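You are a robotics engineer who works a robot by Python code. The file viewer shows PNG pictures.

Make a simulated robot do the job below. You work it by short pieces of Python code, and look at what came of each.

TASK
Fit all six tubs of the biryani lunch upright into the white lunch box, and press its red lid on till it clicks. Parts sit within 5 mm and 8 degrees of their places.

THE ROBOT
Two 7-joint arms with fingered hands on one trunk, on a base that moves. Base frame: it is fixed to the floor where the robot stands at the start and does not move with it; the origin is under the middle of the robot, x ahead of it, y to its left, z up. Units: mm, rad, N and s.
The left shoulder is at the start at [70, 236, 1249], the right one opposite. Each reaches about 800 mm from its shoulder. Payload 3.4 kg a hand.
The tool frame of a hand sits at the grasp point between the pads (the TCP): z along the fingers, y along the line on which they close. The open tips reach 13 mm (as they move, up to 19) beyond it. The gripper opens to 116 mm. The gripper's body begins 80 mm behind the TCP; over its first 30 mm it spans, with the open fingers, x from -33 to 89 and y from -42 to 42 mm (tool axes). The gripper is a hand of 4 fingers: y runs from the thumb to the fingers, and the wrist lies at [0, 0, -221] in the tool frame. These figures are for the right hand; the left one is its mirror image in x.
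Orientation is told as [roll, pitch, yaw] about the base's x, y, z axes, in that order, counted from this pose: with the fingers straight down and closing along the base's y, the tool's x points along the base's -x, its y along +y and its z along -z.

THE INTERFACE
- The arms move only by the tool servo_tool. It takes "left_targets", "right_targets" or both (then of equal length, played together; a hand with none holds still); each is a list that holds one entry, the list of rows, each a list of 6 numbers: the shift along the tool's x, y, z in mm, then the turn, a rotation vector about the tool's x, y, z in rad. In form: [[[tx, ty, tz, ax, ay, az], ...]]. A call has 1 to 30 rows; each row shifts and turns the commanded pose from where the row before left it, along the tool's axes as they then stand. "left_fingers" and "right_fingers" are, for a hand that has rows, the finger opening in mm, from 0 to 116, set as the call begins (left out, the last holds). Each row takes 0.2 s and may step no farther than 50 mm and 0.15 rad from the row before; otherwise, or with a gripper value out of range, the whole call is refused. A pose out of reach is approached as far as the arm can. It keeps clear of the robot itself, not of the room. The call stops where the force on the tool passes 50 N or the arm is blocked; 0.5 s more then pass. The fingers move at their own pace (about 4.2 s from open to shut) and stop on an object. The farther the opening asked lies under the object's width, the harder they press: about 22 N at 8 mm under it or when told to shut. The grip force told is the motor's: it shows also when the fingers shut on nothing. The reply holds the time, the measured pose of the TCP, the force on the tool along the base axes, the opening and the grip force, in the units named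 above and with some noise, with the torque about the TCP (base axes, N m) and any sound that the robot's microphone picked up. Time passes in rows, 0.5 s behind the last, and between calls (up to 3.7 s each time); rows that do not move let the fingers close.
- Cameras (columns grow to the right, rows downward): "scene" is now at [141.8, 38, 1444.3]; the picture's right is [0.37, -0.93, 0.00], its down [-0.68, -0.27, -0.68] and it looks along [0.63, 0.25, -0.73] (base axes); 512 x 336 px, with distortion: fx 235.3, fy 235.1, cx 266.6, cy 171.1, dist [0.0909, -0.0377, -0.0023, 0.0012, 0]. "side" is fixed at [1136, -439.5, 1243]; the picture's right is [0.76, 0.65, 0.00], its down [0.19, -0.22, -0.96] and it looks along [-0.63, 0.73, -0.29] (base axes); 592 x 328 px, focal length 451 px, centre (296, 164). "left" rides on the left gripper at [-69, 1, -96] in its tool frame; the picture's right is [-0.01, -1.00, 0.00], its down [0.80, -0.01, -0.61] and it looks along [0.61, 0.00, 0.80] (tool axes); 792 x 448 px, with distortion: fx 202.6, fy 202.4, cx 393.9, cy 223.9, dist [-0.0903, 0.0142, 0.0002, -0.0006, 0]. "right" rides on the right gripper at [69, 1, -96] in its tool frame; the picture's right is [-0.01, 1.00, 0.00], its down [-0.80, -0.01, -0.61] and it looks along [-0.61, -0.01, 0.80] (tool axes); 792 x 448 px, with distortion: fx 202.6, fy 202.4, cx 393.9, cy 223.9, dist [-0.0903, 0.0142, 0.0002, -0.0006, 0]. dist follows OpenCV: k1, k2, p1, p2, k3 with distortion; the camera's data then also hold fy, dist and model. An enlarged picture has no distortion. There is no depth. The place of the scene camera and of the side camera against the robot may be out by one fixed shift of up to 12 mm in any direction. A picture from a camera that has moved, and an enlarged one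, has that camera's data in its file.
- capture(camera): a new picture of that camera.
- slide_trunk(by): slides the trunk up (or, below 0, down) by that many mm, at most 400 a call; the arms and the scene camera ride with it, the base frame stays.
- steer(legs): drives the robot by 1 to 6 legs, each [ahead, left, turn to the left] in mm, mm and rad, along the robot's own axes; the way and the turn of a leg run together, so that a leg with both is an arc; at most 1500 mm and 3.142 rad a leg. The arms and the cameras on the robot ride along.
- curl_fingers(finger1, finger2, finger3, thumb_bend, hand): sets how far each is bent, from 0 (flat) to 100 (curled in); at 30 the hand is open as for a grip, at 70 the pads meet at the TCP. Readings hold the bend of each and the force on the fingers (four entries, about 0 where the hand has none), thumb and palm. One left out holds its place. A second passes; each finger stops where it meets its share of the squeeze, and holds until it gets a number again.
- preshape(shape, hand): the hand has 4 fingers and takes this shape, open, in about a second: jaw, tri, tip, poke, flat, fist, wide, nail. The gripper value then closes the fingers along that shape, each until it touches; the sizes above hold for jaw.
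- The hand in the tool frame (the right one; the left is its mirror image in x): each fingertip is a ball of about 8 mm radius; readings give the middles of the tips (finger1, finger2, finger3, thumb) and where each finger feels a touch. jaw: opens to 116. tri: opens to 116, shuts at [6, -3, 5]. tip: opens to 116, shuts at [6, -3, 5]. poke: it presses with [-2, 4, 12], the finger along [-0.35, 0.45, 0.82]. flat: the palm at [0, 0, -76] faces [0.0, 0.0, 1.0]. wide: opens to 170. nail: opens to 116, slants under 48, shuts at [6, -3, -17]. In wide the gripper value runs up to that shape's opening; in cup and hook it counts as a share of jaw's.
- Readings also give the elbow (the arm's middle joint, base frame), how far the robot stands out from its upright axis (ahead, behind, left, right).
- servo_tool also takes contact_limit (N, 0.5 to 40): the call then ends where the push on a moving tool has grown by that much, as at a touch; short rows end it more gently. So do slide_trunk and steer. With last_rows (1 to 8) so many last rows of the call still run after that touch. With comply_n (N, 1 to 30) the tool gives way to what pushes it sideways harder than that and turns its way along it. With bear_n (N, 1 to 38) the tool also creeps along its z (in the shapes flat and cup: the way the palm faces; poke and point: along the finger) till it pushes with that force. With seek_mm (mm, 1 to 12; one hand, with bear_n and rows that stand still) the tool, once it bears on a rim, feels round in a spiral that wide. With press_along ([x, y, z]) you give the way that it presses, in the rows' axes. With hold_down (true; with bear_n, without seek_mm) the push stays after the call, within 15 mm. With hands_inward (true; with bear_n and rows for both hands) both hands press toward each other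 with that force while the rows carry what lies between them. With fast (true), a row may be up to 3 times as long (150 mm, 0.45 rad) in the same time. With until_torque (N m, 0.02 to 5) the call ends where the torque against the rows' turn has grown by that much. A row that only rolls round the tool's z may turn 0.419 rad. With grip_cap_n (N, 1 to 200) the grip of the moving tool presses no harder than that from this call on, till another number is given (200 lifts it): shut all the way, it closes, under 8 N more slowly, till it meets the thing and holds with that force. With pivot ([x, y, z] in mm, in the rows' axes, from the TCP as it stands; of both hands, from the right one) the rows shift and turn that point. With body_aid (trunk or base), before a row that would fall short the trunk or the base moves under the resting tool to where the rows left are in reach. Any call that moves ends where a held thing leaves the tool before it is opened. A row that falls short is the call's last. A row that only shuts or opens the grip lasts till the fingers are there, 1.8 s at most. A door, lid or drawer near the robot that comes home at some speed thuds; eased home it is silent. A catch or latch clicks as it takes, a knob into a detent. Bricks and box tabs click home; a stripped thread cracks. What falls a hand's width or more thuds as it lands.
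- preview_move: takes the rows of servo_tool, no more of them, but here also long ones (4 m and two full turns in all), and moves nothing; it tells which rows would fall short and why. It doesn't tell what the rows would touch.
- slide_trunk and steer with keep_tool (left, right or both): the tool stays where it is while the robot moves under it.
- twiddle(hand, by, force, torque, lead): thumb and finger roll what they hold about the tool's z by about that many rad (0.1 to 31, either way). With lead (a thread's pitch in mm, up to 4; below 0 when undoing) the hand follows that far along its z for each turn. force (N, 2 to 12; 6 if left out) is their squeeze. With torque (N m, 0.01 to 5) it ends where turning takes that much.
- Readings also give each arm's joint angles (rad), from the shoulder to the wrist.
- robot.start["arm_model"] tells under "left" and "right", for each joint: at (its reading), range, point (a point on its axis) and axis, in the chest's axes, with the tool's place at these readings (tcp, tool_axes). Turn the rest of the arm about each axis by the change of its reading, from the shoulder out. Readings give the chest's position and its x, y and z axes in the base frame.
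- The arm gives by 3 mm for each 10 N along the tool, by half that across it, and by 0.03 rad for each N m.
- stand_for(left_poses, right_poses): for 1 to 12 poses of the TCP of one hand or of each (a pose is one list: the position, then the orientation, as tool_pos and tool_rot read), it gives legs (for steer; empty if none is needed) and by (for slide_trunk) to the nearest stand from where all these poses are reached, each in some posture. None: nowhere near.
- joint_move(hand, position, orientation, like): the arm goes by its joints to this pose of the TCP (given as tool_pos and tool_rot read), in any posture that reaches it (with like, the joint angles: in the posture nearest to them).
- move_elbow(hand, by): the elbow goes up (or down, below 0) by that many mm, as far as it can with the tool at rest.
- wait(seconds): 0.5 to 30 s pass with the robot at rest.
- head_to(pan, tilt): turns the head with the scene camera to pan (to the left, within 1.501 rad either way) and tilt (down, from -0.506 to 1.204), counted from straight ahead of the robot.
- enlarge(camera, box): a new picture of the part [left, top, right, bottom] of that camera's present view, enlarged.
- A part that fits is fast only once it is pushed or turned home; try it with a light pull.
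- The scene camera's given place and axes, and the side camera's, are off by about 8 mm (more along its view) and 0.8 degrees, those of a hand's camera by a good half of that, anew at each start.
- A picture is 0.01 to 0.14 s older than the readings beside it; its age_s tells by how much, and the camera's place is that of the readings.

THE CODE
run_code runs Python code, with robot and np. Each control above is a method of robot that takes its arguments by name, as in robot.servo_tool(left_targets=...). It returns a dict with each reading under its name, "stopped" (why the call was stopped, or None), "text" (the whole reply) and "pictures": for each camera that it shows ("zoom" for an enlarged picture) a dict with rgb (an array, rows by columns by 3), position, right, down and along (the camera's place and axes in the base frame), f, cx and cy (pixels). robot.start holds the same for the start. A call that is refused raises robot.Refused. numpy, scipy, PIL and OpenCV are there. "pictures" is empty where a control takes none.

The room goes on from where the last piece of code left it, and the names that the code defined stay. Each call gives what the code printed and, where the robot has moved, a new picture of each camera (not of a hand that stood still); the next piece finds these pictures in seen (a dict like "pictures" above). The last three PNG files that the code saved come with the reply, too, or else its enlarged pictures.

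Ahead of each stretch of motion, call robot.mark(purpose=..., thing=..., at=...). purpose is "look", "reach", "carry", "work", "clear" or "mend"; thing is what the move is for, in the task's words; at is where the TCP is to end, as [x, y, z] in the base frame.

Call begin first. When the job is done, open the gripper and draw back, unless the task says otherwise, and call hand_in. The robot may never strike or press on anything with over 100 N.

Request:
begin()

```text
The code runs in /workdir/runs/start0.
t: 0.0
left_tool_pos: [323.0, 348.8, 1165.1]
left_tool_rot: [-0.003, 0.002, 0.0]
left_wrist_force: [0.6, -0.1, -0.8]
left_wrist_torque: [0.01, -0.01, 0.03]
left_gripper_width: 116.0
left_grasp_force: 0.0
left_shape: jaw
left_bend: [30.0, 30.0, 30.0, 30.0]
left_finger forces: [0.0, 0.0, 0.0, 0.0, 0.1, 0.0]
left_fingertips: [[-18.7, 66.0, 5.8], [19.0, 66.0, 5.5], [19.2, -66.3, 5.1], [-18.6, -65.7, 4.5]]
left_joint angles: [0.742, 1.587, -0.241, 2.232, -1.237, 1.95, -0.852]
left_elbow: [92.9, 509.5, 1265.8]
right_tool_pos: [516.0, 68.3, 1148.5]
right_tool_rot: [0.0, -0.002, -0.001]
right_wrist_force: [-0.5, -0.2, 0.3]
right_wrist_torque: [-0.02, -0.04, 0.02]
right_gripper_width: 115.9
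right_grasp_force: 0.0
right_shape: jaw
right_bend: [30.0, 30.0, 30.0, 30.0]
right_finger forces: [0.1, 0.1, 0.0, 0.0, 0.0, 0.0]
right_fingertips: [[19.2, 65.7, 4.5], [-19.2, 65.8, 5.5], [-18.7, -65.8, 4.2], [18.6, -66.1, 4.7]]
right_joint angles: [1.735, -0.145, -1.367, 0.85, -1.567, 1.812, 2.583]
right_elbow: [331.7, -169.8, 1297.4]
trunk travel left (down, up): [-756.0, 184.0]
robot x, y, heading: [4.3, -0.6, -0.001]
stands out: [565.0, 263.0, 577.0, 294.0]
chest position: [3.2, 2.8, 1249.8]
chest axes: [[1.0, 0.0, -0.0024], [0.0, 1.0, -0.0018], [0.0024, 0.0018, 1.0]]
head pan, tilt: [0.382, 0.819]
at 0 s; pictures: scene, right, left, side
```

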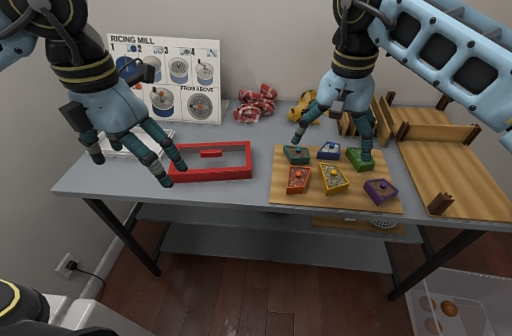

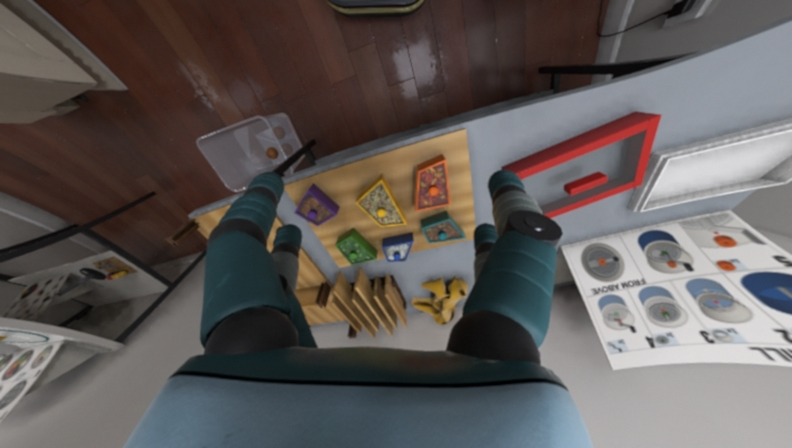

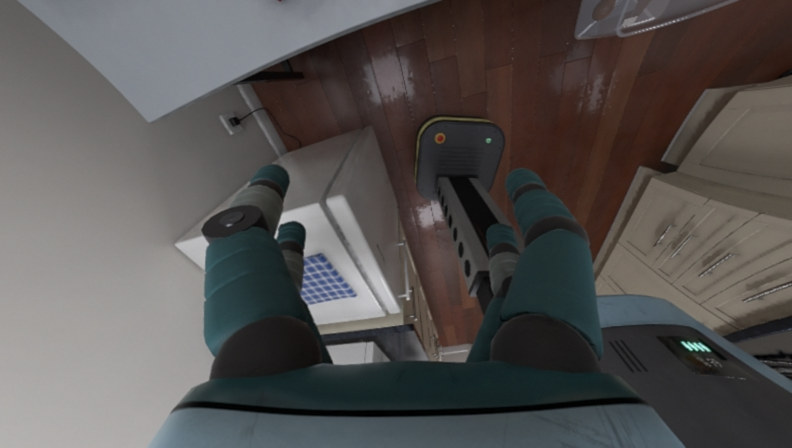

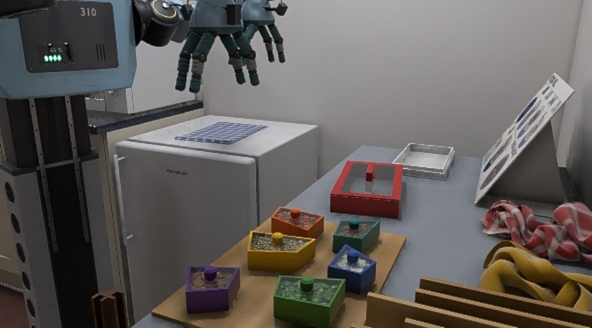

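```python
print(robot.start.keys())
for k,v in robot.start['pictures'].items():
    print(k,{a:b for a,b in v.items() if a!='rgb'})
print(robot.start['arm_model'])
from PIL import Image
def enl(cam,box,name=None):
    r=robot.enlarge(camera=cam,box=box)
    p=r['pictures']['zoom']
    if name: Image.fromarray(p['rgb']).save(name)
    return p
z1=enl('scene',[260,125,410,225],'z1.png')
z2=enl('side',[150,190,420,328],'z2.png')
z3=enl('right',[280,135,480,275],'z3.png')
for z in (z1,z2,z3): print(z['rgb'].shape,{a:b for a,b in z.items() if a!='rgb'})
```

```text
dict_keys(['stopped', 'text', 't', 'left_tool_pos', 'left_tool_rot', 'left_wrist_force', 'left_wrist_torque', 'left_gripper_width', 'left_grasp_force', 'left_shape', 'left_bend', 'left_finger forces', 'left_fingertips', 'left_joint angles', 'left_elbow', 'right_tool_pos', 'right_tool_rot', 'right_wrist_force', 'right_wrist_torque', 'right_gripper_width', 'right_grasp_force', 'right_shape', 'right_bend', 'right_finger forces', 'right_fingertips', 'right_joint angles', 'right_elbow', 'trunk travel left (down, up)', 'robot x, y, heading', 'stands out', 'chest position', 'chest axes', 'head pan, tilt', 'pictures', 'arm_model'])
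scene {'position': array([ 141.8,   38. , 1444.3]), 'right': array([ 3.726e-01, -9.280e-01,  7.000e-04]), 'down': array([-0.6788, -0.273 , -0.6817]), 'along': array([ 0.6328,  0.2535, -0.7316]), 'f': 235.3, 'cx': 266.6, 'cy': 171.1, 'fy': 235.1, 'dist': array([ 0.0909, -0.0377, -0.0023,  0.0012,  0.    ]), 'model': 'radial', 'age_s': 0.031}
right {'position': array([ 446.5,   67.5, 1244.8]), 'right': array([ 0.0077,  1.    , -0.0018]), 'down': array([ 0.7953, -0.0051,  0.6061]), 'along': array([ 0.6061, -0.0061, -0.7954]), 'f': 202.6, 'cx': 393.9, 'cy': 223.9, 'fy': 202.4, 'dist': array([-0.0903,  0.0142,  0.0002, -0.0006,  0.    ]), 'model': 'radial', 'age_s': 0.023}
left {'position': array([ 391.9,  350.3, 1260.7]), 'right': array([ 8.1e-03, -1.0e+00,  2.0e-04]), 'down': array([-0.7936, -0.0064,  0.6084]), 'along': array([-0.6084, -0.005 , -0.7937]), 'f': 202.6, 'cx': 393.9, 'cy': 223.9, 'fy': 202.4, 'dist': array([-0.0903,  0.0142,  0.0002, -0.0006,  0.    ]), 'model': 'radial', 'age_s': 0.043}
side {'position': array([1136. , -439.5, 1243. ]), 'right': array([0.7572, 0.6531, 0.    ]), 'down': array([ 0.1862, -0.2159, -0.9585]), 'along': array([-0.626 ,  0.7258, -0.2851]), 'f': 450.6, 'cx': 296.0, 'cy': 164.0, 'age_s': 0.035}
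{'left': {'at': [0.74142, 1.58738, -0.24103, 2.23297, -1.23814, 1.95023, -0.85224], 'range': [[-1.15192, 2.96706], [-0.40143, 2.56563], [-2.56563, 2.56563], [0.03491, 2.51327], [-2.86234, 2.86234], [-2.00713, 2.00713], [-3.00197, 3.00197]], 'point': [[67.0, 167.0, 0.6], [67.0, 233.9, 0.7], [66.0, 315.9, 1.8], [89.0, 507.4, 18.3], [172.0, 470.6, 63.2], [316.0, 344.2, 139.9], [316.2, 344.4, 84.9]], 'axis': [[0.0, -1.0, -0.0018], [0.7359, -0.0012, 0.6771], [0.0112, -0.9998, -0.0139], [0.4818, 0.0176, -0.8761], [-0.6979, 0.6123, -0.3715], [0.6582, 0.7528, 0.0043], [-0.0037, -0.0024, 1.0]], 'slides': [False, False, False, False, False, False, False], 'tcp': [316.8, 344.8, -81.6], 'tool_axes': [[-1.0, 0.0, -0.0037], [0.0, 1.0, 0.0024], [0.0037, 0.0024, -1.0]]}, 'right': {'at': [1.73468, -0.14416, -1.36572, 0.8505, -1.568, 1.81183, 2.58256], 'range': [[-1.15192, 2.96706], [-0.40143, 2.56563], [-2.56563, 2.56563], [0.03491, 2.51327], [-2.86234, 2.86234], [-2.00713, 2.00713], [-3.00197, 3.00197]], 'point': [[67.0, -171.4, 0.0], [67.0, -238.3, -0.2], [147.0, -226.5, 13.3], [328.9, -171.3, 49.9], [403.2, -106.6, 73.6], [509.3, 63.1, 123.7], [509.5, 63.3, 68.7]], 'axis': [[0.0, -1.0, -0.0018], [0.1656, 0.0017, -0.9862], [0.9759, 0.1434, 0.1642], [-0.1333, -0.2032, 0.97], [0.5141, 0.8226, 0.2429], [-0.8477, 0.5305, -0.0024], [0.0044, 0.0024, -1.0]], 'slides': [False, False, False, False, False, False, False], 'tcp': [510.2, 63.7, -97.7], 'tool_axes': [[-1.0, 0.0001, -0.0044], [0.0001, 1.0, 0.0024], [0.0044, 0.0024, -1.0]]}}
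(333, 512, 3) {'position': array([ 141.8,   38. , 1444.3]), 'right': array([ 3.726e-01, -9.280e-01,  7.000e-04]), 'down': array([-0.6788, -0.273 , -0.6817]), 'along': array([ 0.6328,  0.2535, -0.7316]), 'f': 785.8, 'cx': 34.2, 'cy': 153.2, 'age_s': 0.031}
(328, 592, 3) {'position': array([1136. , -439.5, 1243. ]), 'right': array([0.7572, 0.6531, 0.    ]), 'down': array([ 0.1862, -0.2159, -0.9585]), 'along': array([-0.626 ,  0.7258, -0.2851]), 'f': 988.0, 'cx': 320.1, 'cy': -31.6, 'age_s': 0.035}
(447, 792, 3) {'position': array([ 446.5,   67.5, 1244.8]), 'right': array([ 0.0077,  1.    , -0.0018]), 'down': array([ 0.7953, -0.0051,  0.6061]), 'along': array([ 0.6061, -0.0061, -0.7954]), 'f': 619.6, 'cx': 441.9, 'cy': 285.2, 'age_s': 0.023}
at 0 s; pictures: z1.png, z2.png, z3.png
```

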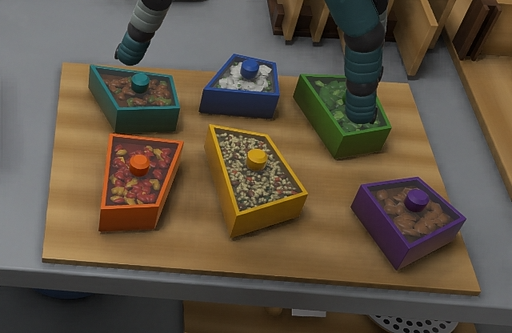

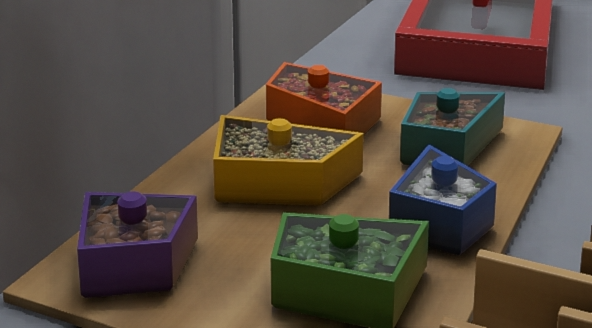

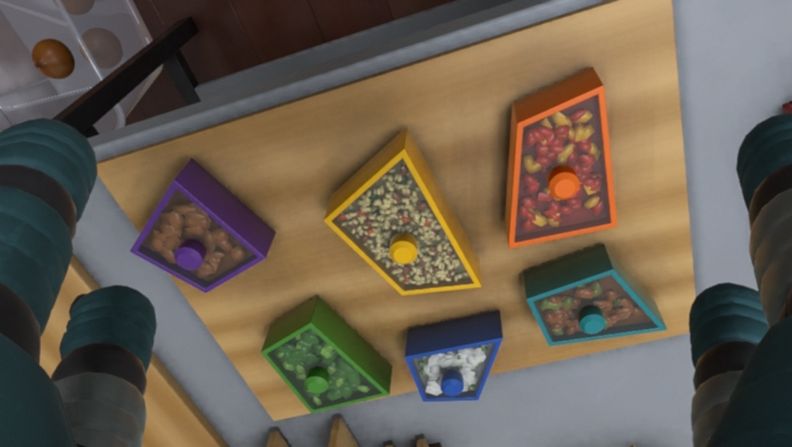

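```python
z4=enl('scene',[80,110,270,205],'z1.png')
z5=enl('side',[320,130,480,225],'z2.png')
z6=enl('right',[490,85,792,245],'z3.png')
```

```text
at 0 s; pictures: z1.png, z2.png, z3.png
```

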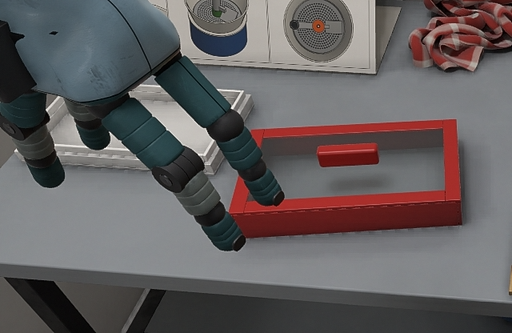

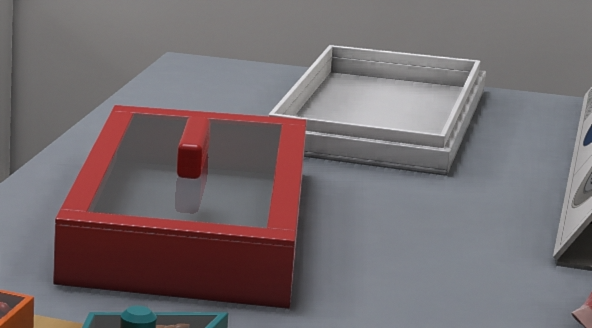

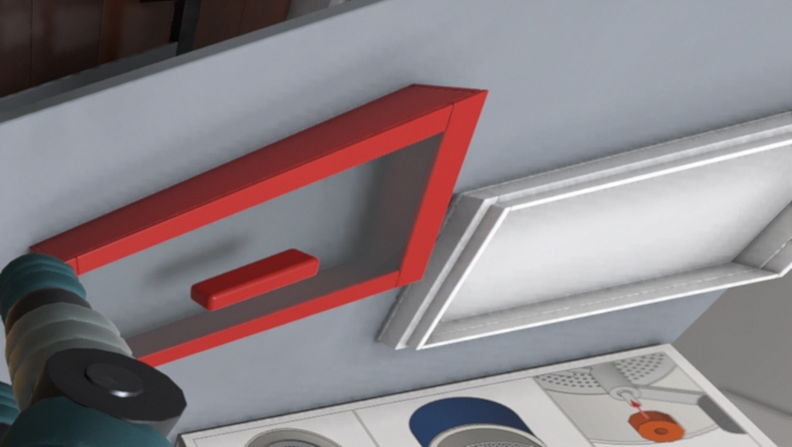

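```python
import cv2, pickle
from scipy.spatial.transform import Rotation as Rot
from scipy.optimize import least_squares
np.set_printoptions(precision=2,suppress=True,linewidth=160)
def Rcam(p):
    R=np.array([p['right'],p['down'],p['along']],float).T
    u,s,vt=np.linalg.svd(R); return u@vt
def Kof(p): return np.array([[p['f'],0,p['cx']],[0,p.get('fy',p['f']),p['cy']],[0,0,1.]])
def nrm(p,uv):
    uv=np.array(uv,float).reshape(-1,2)
    if 'dist' in p:
        x=cv2.undistortPointsIter(uv.reshape(-1,1,2),Kof(p),np.array(p['dist'],float),None,None,(3,100,1e-9)).reshape(-1,2)
    else:
        x=(uv-[p['cx'],p['cy']])/p['f']
    return np.c_[x,np.ones(len(x))]
def ray(p,uv):
    d=nrm(p,uv)@Rcam(p).T
    return d/np.linalg.norm(d,axis=1,keepdims=True)
def onz(p,uv,z):
    d=ray(p,uv); o=np.array(p['position'],float)
    return o+d*((z-o[2])/d[:,2:3])
def proj(p,X):
    X=np.array(X,float).reshape(-1,3)
    c=(X-p['position'])@Rcam(p)
    if 'dist' in p:
        return cv2.projectPoints(c,np.zeros(3),np.zeros(3),Kof(p),np.array(p['dist'],float))[0].reshape(-1,2)
    return c[:,:2]/c[:,2:3]*p['f']+[p['cx'],p['cy']]
def tri(obs):
    A=np.zeros((3,3));b=np.zeros(3)
    for p,uv in obs:
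        d=ray(p,uv)[0];M=np.eye(3)-np.outer(d,d);A+=M;b+=M@p['position']
    X=np.linalg.solve(A,b)
    return X,[float(np.linalg.norm(np.cross(X-p['position'],ray(p,uv)[0]))) for p,uv in obs]
kn={'orange':[(139,160),(318,70),(564,184)],'yellow':[(257,155),(280,124),(403,250)],'purple':[(418,196),(132,200),(188,257)],'teal':[(141,78),(448,94),(592,323)],'blue':[(251,64),(445,161),(452,387)]}
for k,v in kn.items():
    print(k,*tri(list(zip((z1,z2,z3),v))))
print('board',*tri([(z1,(63,63)),(z2,(562,127)),(z3,(697,333))]))
print('board',*tri([(z1,(479,292)),(z2,(4,294)),(z3,(97,163))]))
print('lid',*tri([(z4,(456,119)),(z5,(295,232))]))
print('lid',*tri([(z4,(461,199)),(z5,(56,218)),(z6,(32,249))]))
print('lid',*tri([(z4,(251,129)),(z5,(306,119)),(z6,(420,279))]))
print('lid',*tri([(z4,(229,214)),(z5,(115,105)),(z6,(488,91))]))
print('box',*tri([(z4,(245,91)),(z5,(444,138)),(z6,(418,348))]))
```

```text
orange [625.47 136.69 920.13] [8.098280614016833, 9.686872826086814, 5.042755136980404]
yellow [671.69  39.41 919.98] [8.961547149883144, 10.257845568619416, 4.897117553048818]
purple [674.11 -99.54 919.94] [9.019660374561758, 8.431431294115484, 3.5340454063861997]
teal [735.89 167.88 918.45] [8.54371776264272, 9.682631547220563, 5.71844619554664]
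blue [798.4   69.82 919.32] [9.274705903138745, 10.19125607163204, 5.3697453532041335]
board [786.99 268.84 868.79] [9.529111905865252, 9.319883295469738, 4.104036683795929]
board [ 631.53 -168.38  868.73] [9.614549405548969, 6.631056119291007, 4.118685974158385]
lid [730.82 341.98 909.71] [10.600170078811823, 10.60017007881163]
lid [596.76 274.62 903.47] [3.5837080064947577, 17.493527252104673, 17.041219178593817]
lid [613.78 575.87 904.9 ] [7.849356049536584, 9.767631823213893, 5.8313716684298305]
lid [485.54 510.25 905.93] [9.060844593525923, 10.826645131789283, 4.973268493502548]
box [690.35 650.11 889.23] [9.261122535972829, 8.868344251107903, 7.624370486372458]
at 0 s; pictures: none, as the robot has not moved
```

```python
for i in range(3):
    r=robot.capture(camera='right'); print({a:b for a,b in r['pictures']['right'].items() if a in('position','along','right')}, r.keys())
print(r['text'])
S0=robot.start['pictures']
def enl_at(cam,p,X,w):
    uv=proj(p,X)[0]; H,W=p['rgb'].shape[:2]; h=w*H/W
    l=int(round(np.clip(uv[0]-w/2,0,W-w))); t=int(round(np.clip(uv[1]-h/2,0,H-h)))
    return enl(cam,[l,t,int(l+w),int(round(t+h))])
K0={'orange':[625,137,920],'yellow':[672,39,920],'purple':[674,-100,920],'teal':[736,168,920],'blue':[798,70,920]}
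K0['green']=list(onz(z3,(317,382),920)[0]);print(K0['green'])
ZR={k:enl_at('right',S0['right'],np.array(v)-[0,0,25],132) for k,v in K0.items()}
def mosaic(ims,nc,name,crop=None):
    ims=[i if crop is None else i[crop[1]:crop[3],crop[0]:crop[2]] for i in ims]
    h=max(i.shape[0] for i in ims);w=max(i.shape[1] for i in ims);nr=-(-len(ims)//nc)
    M=np.zeros((h*nr,w*nc,3),np.uint8)
    for n,i in enumerate(ims): M[n//nc*h:n//nc*h+i.shape[0],n%nc*w:n%nc*w+i.shape[1]]=i
    Image.fromarray(M).save(name)
mosaic([z['rgb'] for z in ZR.values()],3,'m.png',(196,0,596,440))
print([(z['rgb'].shape,z['f']) for z in ZR.values()])
```

```text
{'position': array([ 446.5,   67.5, 1244.8]), 'right': array([ 0.01,  1.  , -0.  ]), 'along': array([ 0.61, -0.01, -0.8 ])} dict_keys(['stopped', 'text', 'taken', 'pictures'])
{'position': array([ 446.5,   67.5, 1244.8]), 'right': array([ 0.01,  1.  , -0.  ]), 'along': array([ 0.61, -0.01, -0.8 ])} dict_keys(['stopped', 'text', 'taken', 'pictures'])
{'position': array([ 446.5,   67.5, 1244.8]), 'right': array([ 0.01,  1.  , -0.  ]), 'along': array([ 0.61, -0.01, -0.8 ])} dict_keys(['stopped', 'text', 'taken', 'pictures'])
taken
[np.float64(784.5086747064065), np.float64(-29.18470388912351), np.float64(920.0)]
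[((447, 792, 3), 1162.8), ((447, 792, 3), 1185.5), ((447, 792, 3), 1147.1), ((447, 792, 3), 1167.6), ((447, 792, 3), 1183.9), ((447, 792, 3), 1169.2)]
at 0 s; pictures: m.png
```

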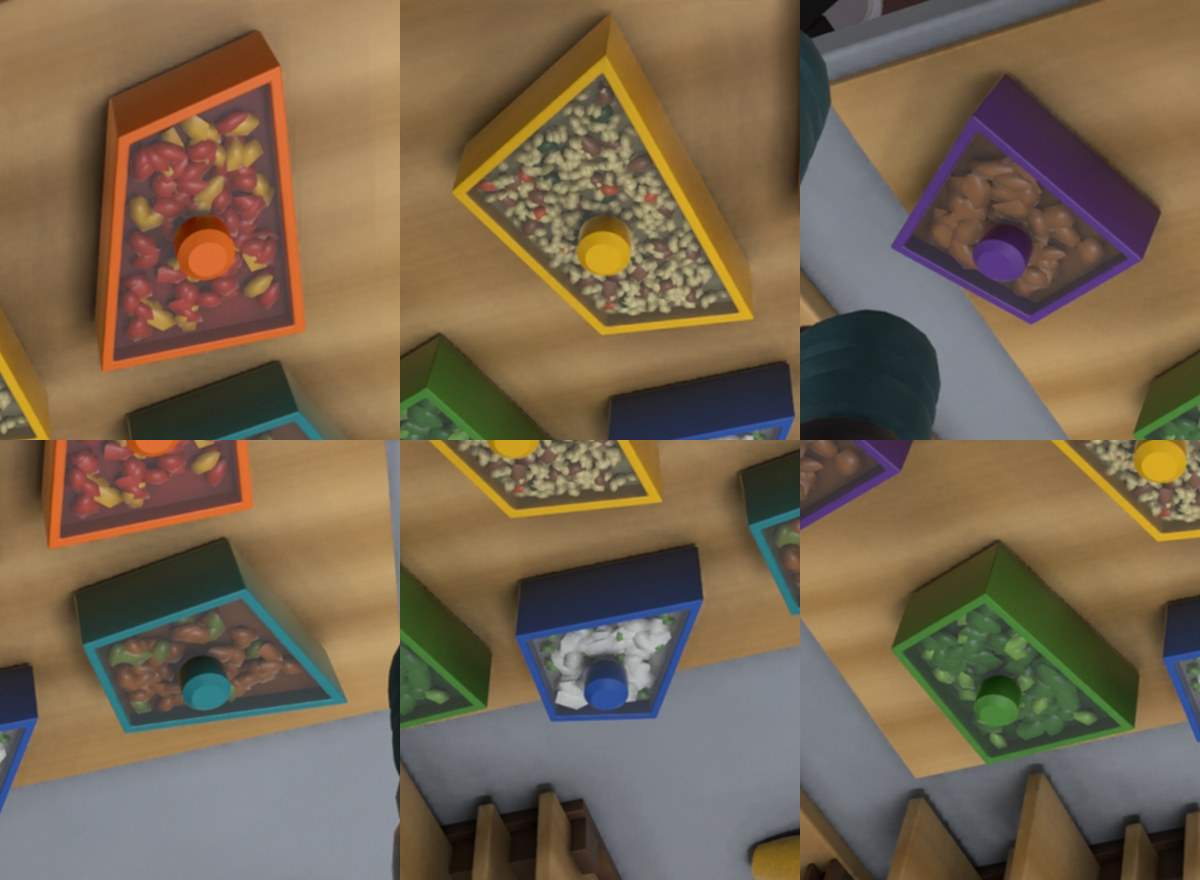

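```python
names=['orange','yellow','purple','teal','blue','green']
cm={'orange':[(119,139),(281,66),(304,330),(103,371)],
'yellow':[(607,55),(753,319),(602,334),(453,191)],
'purple':[(975,117),(1143,259),(1032,324),(892,245)],
'teal':[(83,645),(245,589),(347,702),(127,732)],
'blue':[(517,636),(703,599),(658,718),(551,721)],
'green':[(986,592),(1136,727),(989,764),(893,648)]}
cb={'orange':[(110,100),(261,29),None,(95,326)],'yellow':[(611,14),(749,277),None,(460,151)],'purple':[(1005,73),(1161,213),None,None],'teal':[(75,593),(227,537),None,None],'blue':[(519,581),(698,546),None,None],'green':[(999,541),(1139,673),None,(908,595)]}
def unm(k,uv):
    n=names.index(k); return np.array(uv,float)-[n%3*400,n//3*440]+[196,0]
def desc(P):
    P=np.array(P)[:,:2]; e=np.roll(P,-1,0)-P; L=np.linalg.norm(e,axis=1)
    a=[np.degrees(np.arccos(-e[i]@e[i-1]/L[i]/L[i-1])) for i in range(len(P))]
    A=0.5*np.sum(P[:,0]*np.roll(P[:,1],-1)-P[:,1]*np.roll(P[:,0],-1))
    return L,np.array(a),A
Q0={}
for k in names:
    Q0[k]=onz(ZR[k],unm(k,cm[k]),904); print(k,*desc(Q0[k]),Q0[k].mean(0))
    for i,b in enumerate(cb[k]):
        if b:
            zs=np.arange(850,900,.2);e=[np.linalg.norm(proj(ZR[k],[*Q0[k][i,:2],z])[0]-unm(k,b)) for z in zs];print('   h',round(904-zs[np.argmin(e)],1),round(min(e),1),end='')
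    print()
print(sum(desc(Q0[k])[2] for k in names))
B=onz(z5,[(331,45),(481,61),(444,138),(272,116)],889);print(B,desc(B))
L=onz(z5,[(115,105),(306,119),(295,236),(56,218)],905);print(L,desc(L))
print(onz(z6,[(501,207),(418,348),(791,138),(791,268)],889))
print('table edge',onz(S0['scene'],[(52,190),(268,204),(511,225)],860))
```

```text
orange [51.48 94.17 69.98 85.79] [115.68  77.6   90.31  76.41] -5285.638255703107 [622.97 138.09 904.  ]
   h 32.0 0.3   h 33.0 1.6   h 30.2 1.2
yellow [114.02  55.4   77.18  72.46] [ 72.92  71.72 120.75  94.61] -5785.760583568153 [669.95  40.68 904.  ]
   h 31.4 0.7   h 26.2 0.7   h 26.2 4.5
purple [73.29 55.75 55.19 66.94] [ 78.85  83.7  107.01  90.44] -3877.872687104613 [673.69 -98.1  904.  ]
   h 32.2 1.7   h 30.8 0.3
teal [61.81 72.63 85.13 48.86] [ 89.17 107.23  58.83 104.77] -4155.093657417579 [731.05 169.85 904.  ]
   h 32.8 0.9   h 33.6 1.2
blue [75.34 69.07 45.17 51.09] [ 91.02  62.21 104.97 101.81] -3431.1817764608077 [794.25  72.24 904.  ]
   h 33.0 1.8   h 32.0 1.0
green [92.4  69.27 75.15 50.47] [ 89.84  74.19  93.38 102.59] -4929.96817514109 [789.96 -30.35 904.  ]
   h 31.6 0.3   h 32.2 1.9   h 31.8 2.7
-27465.515135395348
[[484.14 887.19 889.  ]
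 [615.75 920.85 889.  ]
 [688.18 672.97 889.  ]
 [559.28 639.89 889.  ]] (array([135.85, 258.24, 133.08, 258.46]), array([87.45, 91.94, 88.1 , 92.51]), np.float64(-34712.77460188806))
[[477.19 537.85 905.  ]
 [608.88 600.82 905.  ]
 [723.13 371.77 905.  ]
 [594.55 302.41 905.  ]] (array([145.97, 255.97, 146.09, 263.06]), array([89.06, 90.95, 91.83, 88.15]), np.float64(-37884.32235847706))
[[556.95 610.6  889.  ]
 [683.57 653.67 889.  ]
 [511.59 766.25 889.  ]
 [607.47 891.66 889.  ]]
table edge [[ 330.67  813.28  860.  ]
 [ 523.42  186.27  860.  ]
 [ 705.92 -439.18  860.  ]]
at 0 s; pictures: none, as the robot has not moved
```

```python
import itertools
P0={k:Q0[k][::-1,:2].copy() for k in names}  # ccw
D={k:desc(P0[k]) for k in names}
rows=[]
for n in (2,3,4):
  for tr in itertools.permutations(names,n):
    for es in itertools.product(range(4),repeat=n):
        aL=[D[k][1][e] for k,e in zip(tr,es)];aR=[D[k][1][(e+1)%4] for k,e in zip(tr,es)]
        err=[aL[0]-90,aR[-1]-90]+[aR[i]+aL[i+1]-180 for i in range(n-1)]
        if max(map(abs,err))<4: rows.append((tr,es,round(sum(D[k][0][e] for k,e in zip(tr,es)),1),np.array(err)))
for r in sorted(rows,key=lambda r:r[2]): print(r)
try:
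    import matplotlib; print('mpl')
except Exception as e: print(e)
```

```text
(('teal', 'purple'), (3, 3), np.float64(115.8), array([-0.83,  0.44,  3.62]))
(('green', 'purple'), (3, 3), np.float64(117.4), array([-0.16,  0.44,  1.44]))
(('blue', 'purple'), (3, 3), np.float64(118.0), array([1.02, 0.44, 0.66]))
(('teal', 'orange'), (3, 0), np.float64(118.8), array([-0.83,  0.31,  1.19]))
(('green', 'orange'), (3, 0), np.float64(120.5), array([-0.16,  0.31, -1.  ]))
(('blue', 'orange'), (3, 0), np.float64(121.1), array([ 1.02,  0.31, -1.78]))
(('purple', 'orange'), (0, 0), np.float64(125.2), array([0.44, 0.31, 3.43]))
(('green', 'teal'), (1, 2), np.float64(131.1), array([ 3.38, -0.83,  1.42]))
(('teal', 'green'), (3, 2), np.float64(141.3), array([-0.83, -0.16, -1.04]))
(('purple', 'green'), (0, 2), np.float64(147.6), array([ 0.44, -0.16,  1.2 ]))
(('orange', 'green'), (1, 0), np.float64(169.3), array([0.31, 3.38, 0.19]))
(('teal', 'orange', 'blue'), (3, 2, 2), np.float64(175.7), array([-0.83,  1.02,  2.37, -2.12]))
(('green', 'orange', 'blue'), (3, 2, 2), np.float64(177.3), array([-0.16,  1.02,  0.19, -2.12]))
(('orange', 'blue', 'purple'), (1, 0, 3), np.float64(206.3), array([ 0.31,  0.44, -0.6 ,  3.82]))
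(('purple', 'yellow', 'teal'), (0, 2, 2), np.float64(231.0), array([ 0.44, -0.83, -1.27,  0.14]))
(('orange', 'blue', 'green'), (1, 0, 2), np.float64(231.7), array([ 0.31, -0.16, -0.6 , -0.84]))
(('teal', 'orange', 'green', 'purple'), (3, 0, 3, 3), np.float64(236.3), array([-0.83,  0.44,  1.19,  0.15,  1.44]))
(('teal', 'purple', 'green', 'orange'), (3, 3, 3, 0), np.float64(236.3), array([-0.83,  0.31,  3.62,  0.27, -1.  ]))
(('green', 'orange', 'teal', 'purple'), (3, 0, 3, 3), np.float64(236.3), array([-0.16,  0.44, -1.  , -0.51,  3.62]))
(('green', 'purple', 'teal', 'orange'), (3, 3, 3, 0), np.float64(236.3), array([-0.16,  0.31,  1.44, -0.39,  1.19]))
(('teal', 'orange', 'blue', 'purple'), (3, 0, 3, 3), np.float64(236.9), array([-0.83,  0.44,  1.19,  1.33,  0.66]))
(('teal', 'purple', 'blue', 'orange'), (3, 3, 3, 0), np.float64(236.9), array([-0.83,  0.31,  3.62,  1.46, -1.78]))
(('blue', 'orange', 'teal', 'purple'), (3, 0, 3, 3), np.float64(236.9), array([ 1.02,  0.44, -1.78, -0.51,  3.62]))
(('blue', 'purple', 'teal', 'orange'), (3, 3, 3, 0), np.float64(236.9), array([ 1.02,  0.31,  0.66, -0.39,  1.19]))
(('blue', 'orange', 'green', 'purple'), (3, 0, 3, 3), np.float64(238.5), array([ 1.02,  0.44, -1.78,  0.15,  1.44]))
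(('blue', 'purple', 'green', 'orange'), (3, 3, 3, 0), np.float64(238.5), array([ 1.02,  0.31,  0.66,  0.27, -1.  ]))
(('green', 'orange', 'blue', 'purple'), (3, 0, 3, 3), np.float64(238.5), array([-0.16,  0.44, -1.  ,  1.33,  0.66]))
(('green', 'purple', 'blue', 'orange'), (3, 3, 3, 0), np.float64(238.5), array([-0.16,  0.31,  1.44,  1.46, -1.78]))
(('purple', 'yellow', 'teal', 'orange'), (0, 3, 3, 0), np.float64(246.5), array([ 0.44,  0.31, -0.07,  3.78,  1.19]))
(('blue', 'purple', 'green', 'teal'), (3, 3, 1, 2), np.float64(249.1), array([ 1.02, -0.83,  0.66,  3.82,  1.42]))
(('green', 'teal', 'blue', 'purple'), (1, 2, 3, 3), np.float64(249.1), array([3.38, 0.44, 1.42, 0.19, 0.66]))
(('blue', 'orange', 'green', 'teal'), (3, 0, 1, 2), np.float64(252.1), array([ 1.02, -0.83, -1.78,  3.7 ,  1.42]))
(('green', 'teal', 'blue', 'orange'), (1, 2, 3, 0), np.float64(252.1), array([ 3.38,  0.31,  1.42,  0.19, -1.78]))
(('green', 'blue', 'yellow', 'teal'), (1, 1, 1, 2), np.float64(255.5), array([ 3.38, -0.83, -0.84,  2.96, -1.06]))
(('purple', 'orange', 'green', 'teal'), (0, 0, 1, 2), np.float64(256.3), array([ 0.44, -0.83,  3.43,  3.7 ,  1.42]))
(('green', 'teal', 'purple', 'orange'), (1, 2, 0, 0), np.float64(256.3), array([ 3.38,  0.31,  1.42, -0.39,  3.43]))
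(('teal', 'green', 'blue', 'purple'), (3, 2, 3, 3), np.float64(259.3), array([-0.83,  0.44, -1.04,  0.85,  0.66]))
(('blue', 'purple', 'teal', 'green'), (3, 3, 3, 2), np.float64(259.3), array([ 1.02, -0.16,  0.66, -0.39, -1.04]))
(('teal', 'green', 'blue', 'orange'), (3, 2, 3, 0), np.float64(262.3), array([-0.83,  0.31, -1.04,  0.85, -1.78]))
(('blue', 'orange', 'teal', 'green'), (3, 0, 3, 2), np.float64(262.3), array([ 1.02, -0.16, -1.78, -0.51, -1.04]))
(('purple', 'orange', 'teal', 'green'), (0, 0, 3, 2), np.float64(266.4), array([ 0.44, -0.16,  3.43, -0.51, -1.04]))
(('purple', 'green', 'teal', 'orange'), (0, 2, 3, 0), np.float64(266.4), array([ 0.44,  0.31,  1.2 , -0.99,  1.19]))
(('teal', 'orange', 'purple', 'green'), (3, 0, 0, 2), np.float64(266.4), array([-0.83, -0.16,  1.19,  0.75,  1.2 ]))
(('teal', 'green', 'purple', 'orange'), (3, 2, 0, 0), np.float64(266.4), array([-0.83,  0.31, -1.04,  0.27,  3.43]))
(('purple', 'green', 'blue', 'orange'), (0, 2, 3, 0), np.float64(268.7), array([ 0.44,  0.31,  1.2 ,  0.85, -1.78]))
(('blue', 'orange', 'purple', 'green'), (3, 0, 0, 2), np.float64(268.7), array([ 1.02, -0.16, -1.78,  0.75,  1.2 ]))
(('purple', 'yellow', 'teal', 'green'), (0, 3, 3, 2), np.float64(268.9), array([ 0.44, -0.16, -0.07,  3.78, -1.04]))
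(('teal', 'yellow', 'purple', 'green'), (3, 3, 2, 0), np.float64(269.8), array([-0.83,  3.38, -2.31, -1.69,  1.44]))
(('green', 'purple', 'yellow', 'blue'), (1, 1, 0, 2), np.float64(277.5), array([ 3.38,  1.02,  1.2 , -1.69,  2.96]))
(('orange', 'blue', 'yellow', 'teal'), (1, 1, 1, 2), np.float64(280.5), array([ 0.31, -0.83,  2.57,  2.96, -1.06]))
(('green', 'teal', 'yellow', 'blue'), (1, 2, 0, 2), np.float64(283.6), array([3.38, 1.02, 1.42, 3.78, 2.96]))
(('orange', 'green', 'teal', 'purple'), (1, 0, 3, 3), np.float64(285.1), array([0.31, 0.44, 0.19, 2.55, 3.62]))
(('teal', 'purple', 'orange', 'green'), (3, 3, 1, 0), np.float64(285.1), array([-0.83,  3.38,  3.62,  0.75,  0.19]))
(('green', 'blue', 'orange', 'teal'), (1, 1, 3, 2), np.float64(285.9), array([ 3.38, -0.83, -0.84, -2.12,  3.64]))
(('blue', 'purple', 'orange', 'green'), (3, 3, 1, 0), np.float64(287.3), array([1.02, 3.38, 0.66, 0.75, 0.19]))
(('orange', 'blue', 'yellow', 'teal'), (1, 0, 2, 2), np.float64(315.2), array([ 0.31, -0.83, -0.6 , -3.32,  0.14]))
No module named 'matplotlib'
at 0 s; pictures: none, as the robot has not moved
```

```python
def R2(a): return np.array([[np.cos(a),-np.sin(a)],[np.sin(a),np.cos(a)]])
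base={'purple':0,'yellow':2,'teal':2,'orange':1,'blue':0,'green':2}
P1={k:np.roll(P0[k],-base[k],0) for k in names}   # vertex 0-1 is the edge along long wall
def cen(P):
    P=np.array(P)[:,:2];Pn=np.roll(P,-1,0);c=P[:,0]*Pn[:,1]-P[:,1]*Pn[:,0];return ((P+Pn)*c[:,None]).sum(0)/(3*c.sum())
def local(P):
    c=cen(P);e=P[1]-P[0];a=np.arctan2(e[1],e[0]);return (P[:,:2]-c)@R2(a),c,a
adj=[('purple',1,'yellow',3),('yellow',1,'teal',3),('orange',1,'blue',3),('blue',1,'green',3),('purple',2,'green',2),('yellow',2,'blue',2),('teal',2,'orange',2)]
def edist(P,i,X):
    e=P[(i+1)%4]-P[i];n=np.array([e[1],-e[0]])/np.linalg.norm(e);return (np.array(X)-P[i])@n
def layout(SH,Lb,Wb,g=None):
    x0=[]
    ini={'purple':(-90,-30,0),'yellow':(0,-30,0),'teal':(85,-35,0),'orange':(80,25,np.pi),'blue':(-10,35,np.pi),'green':(-80,30,np.pi)}
    for k in names:x0+=list(ini[k])
    Bx=np.array([[-Lb,-Wb],[Lb,-Wb],[Lb,Wb],[-Lb,Wb]])/2
    def f(x):
        Q={k:SH[k]@R2(x[3*i+2]).T+x[3*i:3*i+2] for i,k in enumerate(names)};r=[]
        for a,i,b,j in adj:
            r+=list(edist(Q[a],i,Q[b][[j,(j+1)%4]])-x[18])+list(edist(Q[b],j,Q[a][[i,(i+1)%4]])-x[18])
        for k,i,w in [('purple',0,0),('yellow',0,0),('teal',0,0),('orange',0,2),('blue',0,2),('green',0,2),('purple',3,3),('green',1,3),('teal',1,1),('orange',3,1)]:
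            r+=list(-edist(Bx,w,Q[k][[i,(i+1)%4]])-x[19])
        if g: r.append(10*(x[18]-x[19]))
        return np.array(r)
    s=least_squares(f,x0+[2,2],loss='soft_l1')
    return {k:s.x[3*i:3*i+3] for i,k in enumerate(names)},s.x[18:],s.fun
SH={k:local(P1[k])[0] for k in names}
LAY,g,res=layout(SH,245,128,1);print(LAY,g,res)
col={'orange':(240,110,30),'yellow':(230,190,30),'purple':(130,50,180),'teal':(30,150,150),'blue':(40,80,220),'green':(60,160,40)}
def drawlay(SH,LAY,Lb,Wb,name='lay.png'):
    im=np.full((600,1100,3),255,np.uint8);T=lambda P:np.int32(np.array(P)*[4,-4]+[550,300])
    cv2.polylines(im,[T(np.array([[-Lb,-Wb],[Lb,-Wb],[Lb,Wb],[-Lb,Wb]])/2)],True,(0,0,0))
    for k in LAY:
        cv2.polylines(im,[T(SH[k]@R2(LAY[k][2]).T+LAY[k][:2])],True,col[k],2);cv2.circle(im,tuple(map(int,T(LAY[k][:2]))),36,col[k],1)
    Image.fromarray(im).save(name)
drawlay(SH,LAY,245,128)
for k in names: print(k,local(P1[k])[1],np.degrees(local(P1[k])[2]))
r=robot.stand_for(right_poses=[[674,-98,915,0,0,0.3],[790,-30,915,0,0,0.3],[590,870,915,0,0,0.3]]);print(r)
r=robot.stand_for(left_poses=[[674,-98,915,0,0,0.3],[790,-30,915,0,0,0.3],[590,870,915,0,0,0.3]]);print(r)
```

```text
{'orange': array([77.22, 31.4 ,  3.14]), 'yellow': array([ -1.74, -32.37,   0.  ]), 'purple': array([-87.92, -29.43,  -0.02]), 'teal': array([ 80.64, -30.25,   0.  ]), 'blue': array([-4.11, 29.87,  3.14]), 'green': array([-75.36,  32.21,   3.15])} [3.21 3.21] [ 0.27  0.13  0.12  0.27  0.    0.3   0.3  -0.    0.39 -0.08 -0.07  0.4   0.21  0.   -0.    0.2   0.18 -0.21 -0.21  0.18 -0.21 -0.24 -0.24 -0.21 -0.27 -0.06
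 -0.06 -0.27  0.28 -0.68 -0.35 -0.11 -0.55 -0.32 -0.02 -0.54 -0.55 -0.75 -0.3   0.37  0.77  0.12 -0.03  0.48  0.02  0.91  0.22  0.22  0.08]
orange [625.33 139.09] -166.69256921515145
yellow [666.78  41.2 ] -154.9146393607946
purple [671.96 -97.71] 48.99730770111692
teal [731.52 172.32] -65.7055500627669
blue [791.8   73.38] 92.02421559953582
green [791.36 -28.45] -144.81539508183886
{'stopped': None, 'text': 'legs: None\nby: None', 'legs': None, 'by': None, 'pictures': {}}
{'stopped': None, 'text': 'legs: [[375.0, 150.0, 0.0], [0.0, 0.0, -0.262]]\nby: 0.0', 'legs': [[375.0, 150.0, 0.0], [0.0, 0.0, -0.262]], 'by': 0.0, 'pictures': {}}
at 0 s; pictures: scene, side, lay.png
```

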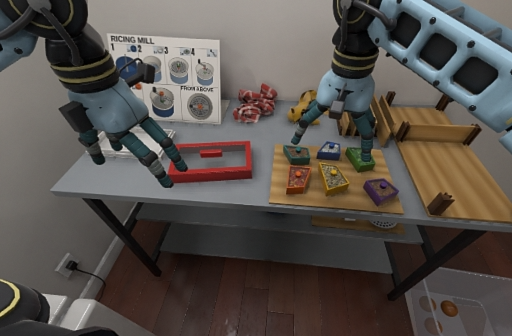

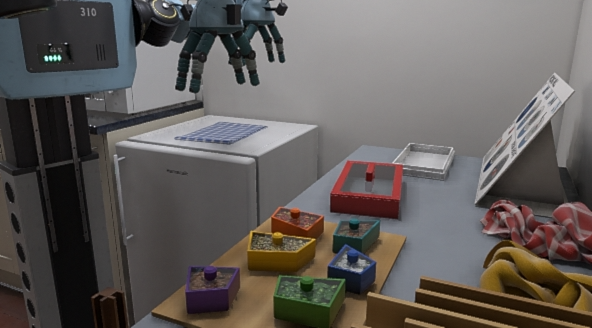

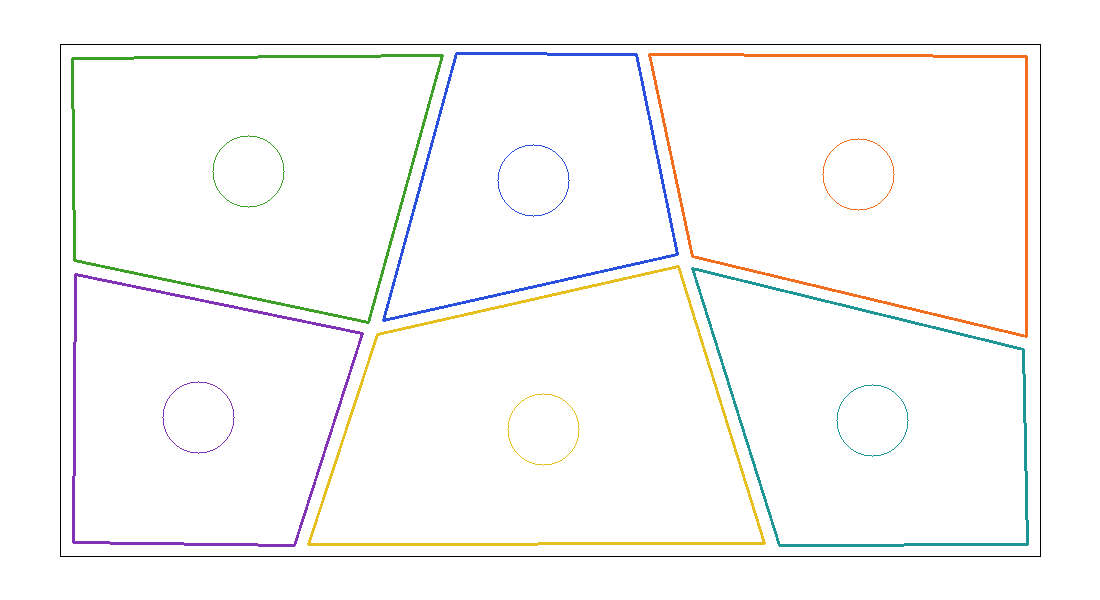

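```python
za=enl('left',[200,0,620,240],'z1.png')
zb=enl('scene',[40,170,512,336],'z2.png')
zc=enl('side',[0,0,330,200],'z3.png')
```

```text
at 0 s; pictures: z1.png, z2.png, z3.png
```

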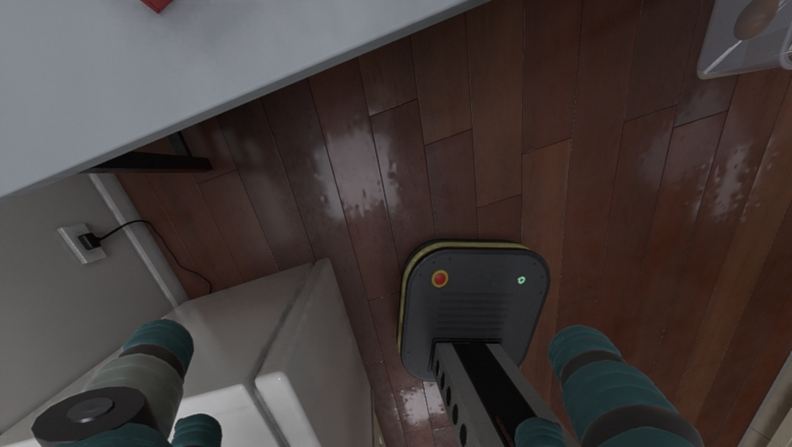

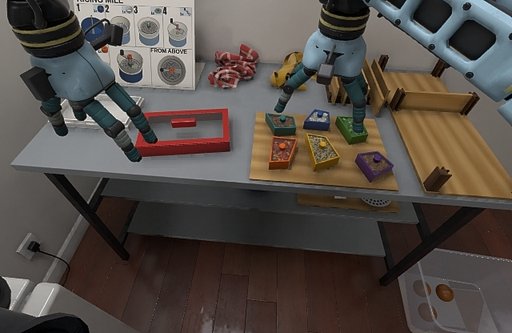

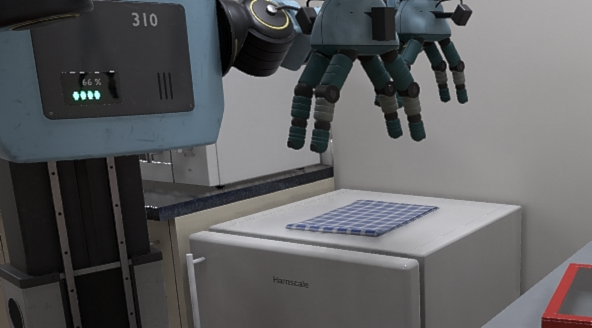

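```python
TH=np.radians(16.7)
def uv_(X): X=np.array(X,float).reshape(-1,3);return np.c_[X[:,:2]@R2(TH),X[:,2]]
for z in (100,200): print('base',z,onz(za,[(470,240),(399,310),(548,285),(413,255),(540,256),(425,380)],z))
print('leg',uv_(onz(za,[(210,166)],0)),uv_(onz(zb,[(126,261),(384,286)],0)))
print('fridge foot',onz(za,[(328,259)],0),'fridge top',tri([(za,(280,376)),(zc,(417,263))]))
print('tub on floor',uv_(onz(za,[(700,77)],200)),uv_(onz(zb,[(404,325)],200)))
for z in (100,150,200,250,450,500): print('shelf',z,uv_(onz(zb,[(126,231),(386,257)],z)).round(0).tolist(),uv_(onz(zb,[(104,196),(413,217)],z)).round(0).tolist())
def onx(p,uv,x):
    d=ray(p,uv); o=np.array(p['position'],float); return o+d*((x-o[0])/d[:,0:1])
for x in (60,100,140): print('chest',onx(zc,[(20,162),(212,146),(67,280),(140,250)],x).round(0).tolist())
```

```text
base 100 [[ 219.62   13.06  100.  ]
 [  -5.32  222.64  100.  ]
 [  84.97 -283.6   100.  ]
 [ 174.85  190.11  100.  ]
 [ 175.24 -225.34  100.  ]
 [-295.53   93.44  100.  ]]
base 200 [[ 234.46   42.12  200.  ]
 [  28.9   233.64  200.  ]
 [ 111.41 -228.99  200.  ]
 [ 193.55  203.91  200.  ]
 [ 193.91 -175.75  200.  ]
 [-236.31  115.57  200.  ]]
leg [[619.85 675.82   0.  ]] [[ 590.65  666.51    0.  ]
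 [ 590.01 -643.54    0.  ]]
fridge foot [[140.75 478.35   0.  ]] fridge top (array([169.11, 472.84, 863.27]), [9.116603550191213, 9.116603550190986])
tub on floor [[ 424.76 -561.22  200.  ]] [[ 393.57 -596.79  200.  ]]
shelf 100 [[707.0, 680.0, 100.0], [694.0, -643.0, 100.0]] [[901.0, 891.0, 100.0], [926.0, -845.0, 100.0]]
shelf 150 [[687.0, 655.0, 150.0], [673.0, -619.0, 150.0]] [[873.0, 857.0, 150.0], [897.0, -814.0, 150.0]]
shelf 200 [[666.0, 629.0, 200.0], [653.0, -595.0, 200.0]] [[845.0, 824.0, 200.0], [868.0, -783.0, 200.0]]
shelf 250 [[645.0, 604.0, 250.0], [633.0, -571.0, 250.0]] [[817.0, 791.0, 250.0], [839.0, -751.0, 250.0]]
shelf 450 [[561.0, 502.0, 450.0], [551.0, -476.0, 450.0]] [[705.0, 658.0, 450.0], [723.0, -626.0, 450.0]]
shelf 500 [[541.0, 477.0, 500.0], [531.0, -453.0, 500.0]] [[676.0, 624.0, 500.0], [694.0, -595.0, 500.0]]
chest [[60.0, -110.0, 1104.0], [60.0, 158.0, 1099.0], [60.0, -79.0, 937.0], [60.0, 26.0, 958.0]]
chest [[100.0, -122.0, 1109.0], [100.0, 135.0, 1104.0], [100.0, -92.0, 948.0], [100.0, 9.0, 969.0]]
chest [[140.0, -135.0, 1114.0], [140.0, 113.0, 1110.0], [140.0, -105.0, 960.0], [140.0, -9.0, 980.0]]
at 0 s; pictures: none, as the robot has not moved
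```

```python
from scipy.interpolate import PchipInterpolator, CubicSpline
R0=np.diag([-1.,1,-1])
def Rt(rpy): return Rot.from_euler('xyz',rpy).as_matrix()@R0
ST={k:v for k,v in robot.start.items() if k!='pictures'}
def upd(r):
    ST.update({k:v for k,v in r.items() if k!='pictures'}); return r
def pose(h='left'): return np.array(ST[h+'_tool_pos'],float),Rt(ST[h+'_tool_rot'])
def rows_from(p0,Ra,poses):
    rows=[]
    for p,R in poses:
        rows.append([float(x) for x in np.r_[Ra.T@(p-p0),Rot.from_matrix(Ra.T@R).as_rotvec()]]);p0,Ra=p,R
    return rows
def ease(n,ramp=0.3):
    t=(np.arange(n)+.5)/n;v=np.minimum(1,np.minimum(t,1-t)/ramp+0.05);return np.cumsum(v)/v.sum()
def bez(C,s):
    from math import comb
    C=np.array(C,float);n=len(C)-1
    return sum(np.outer(comb(n,i)*s**i*(1-s)**(n-i),C[i]) for i in range(n+1))
def show(h='left'):
    print('t',ST['t'],'stop',ST['stopped'],*[(k,ST[h+'_'+k]) for k in('tool_pos','tool_rot','wrist_force','wrist_torque','gripper_width','grasp_force','joint angles','elbow')])
ZS0={k:enl_at('scene',S0['scene'],np.array(v)-[0,0,25],86) for k,v in K0.items()}
ZD={k:enl_at('side',S0['side'],np.array(v)-[0,0,25],130) for k,v in K0.items()}
p,R=pose('right')
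pts=bez([p,[470,-230,1160],[290,-390,1165]],ease(17))
rows=rows_from(p,Rt([0,0,0]),[(q,Rt([0,0,0])) for q in pts])
print(np.linalg.norm(np.array(rows)[:,:3],axis=1).max())
pv=robot.preview_move(right_targets=[rows]);print(pv)
```

```text
44.32630195260942
{'stopped': None, 'text': 'every row is in reach\nright fingertips at the last pose, as now bent (base frame): [[269.0, -326.0, 1161.0], [307.0, -326.0, 1161.0], [307.0, -458.0, 1161.0], [269.0, -458.0, 1161.0]]', 'every row is in reach': '', 'right fingertips at the last pose, as now bent (base frame)': [[269.0, -326.0, 1161.0], [307.0, -326.0, 1161.0], [307.0, -458.0, 1161.0], [269.0, -458.0, 1161.0]], 'pictures': {}}
at 0 s; pictures: scene, side, 032_zoom.png, 033_zoom.png, 034_zoom.png
```

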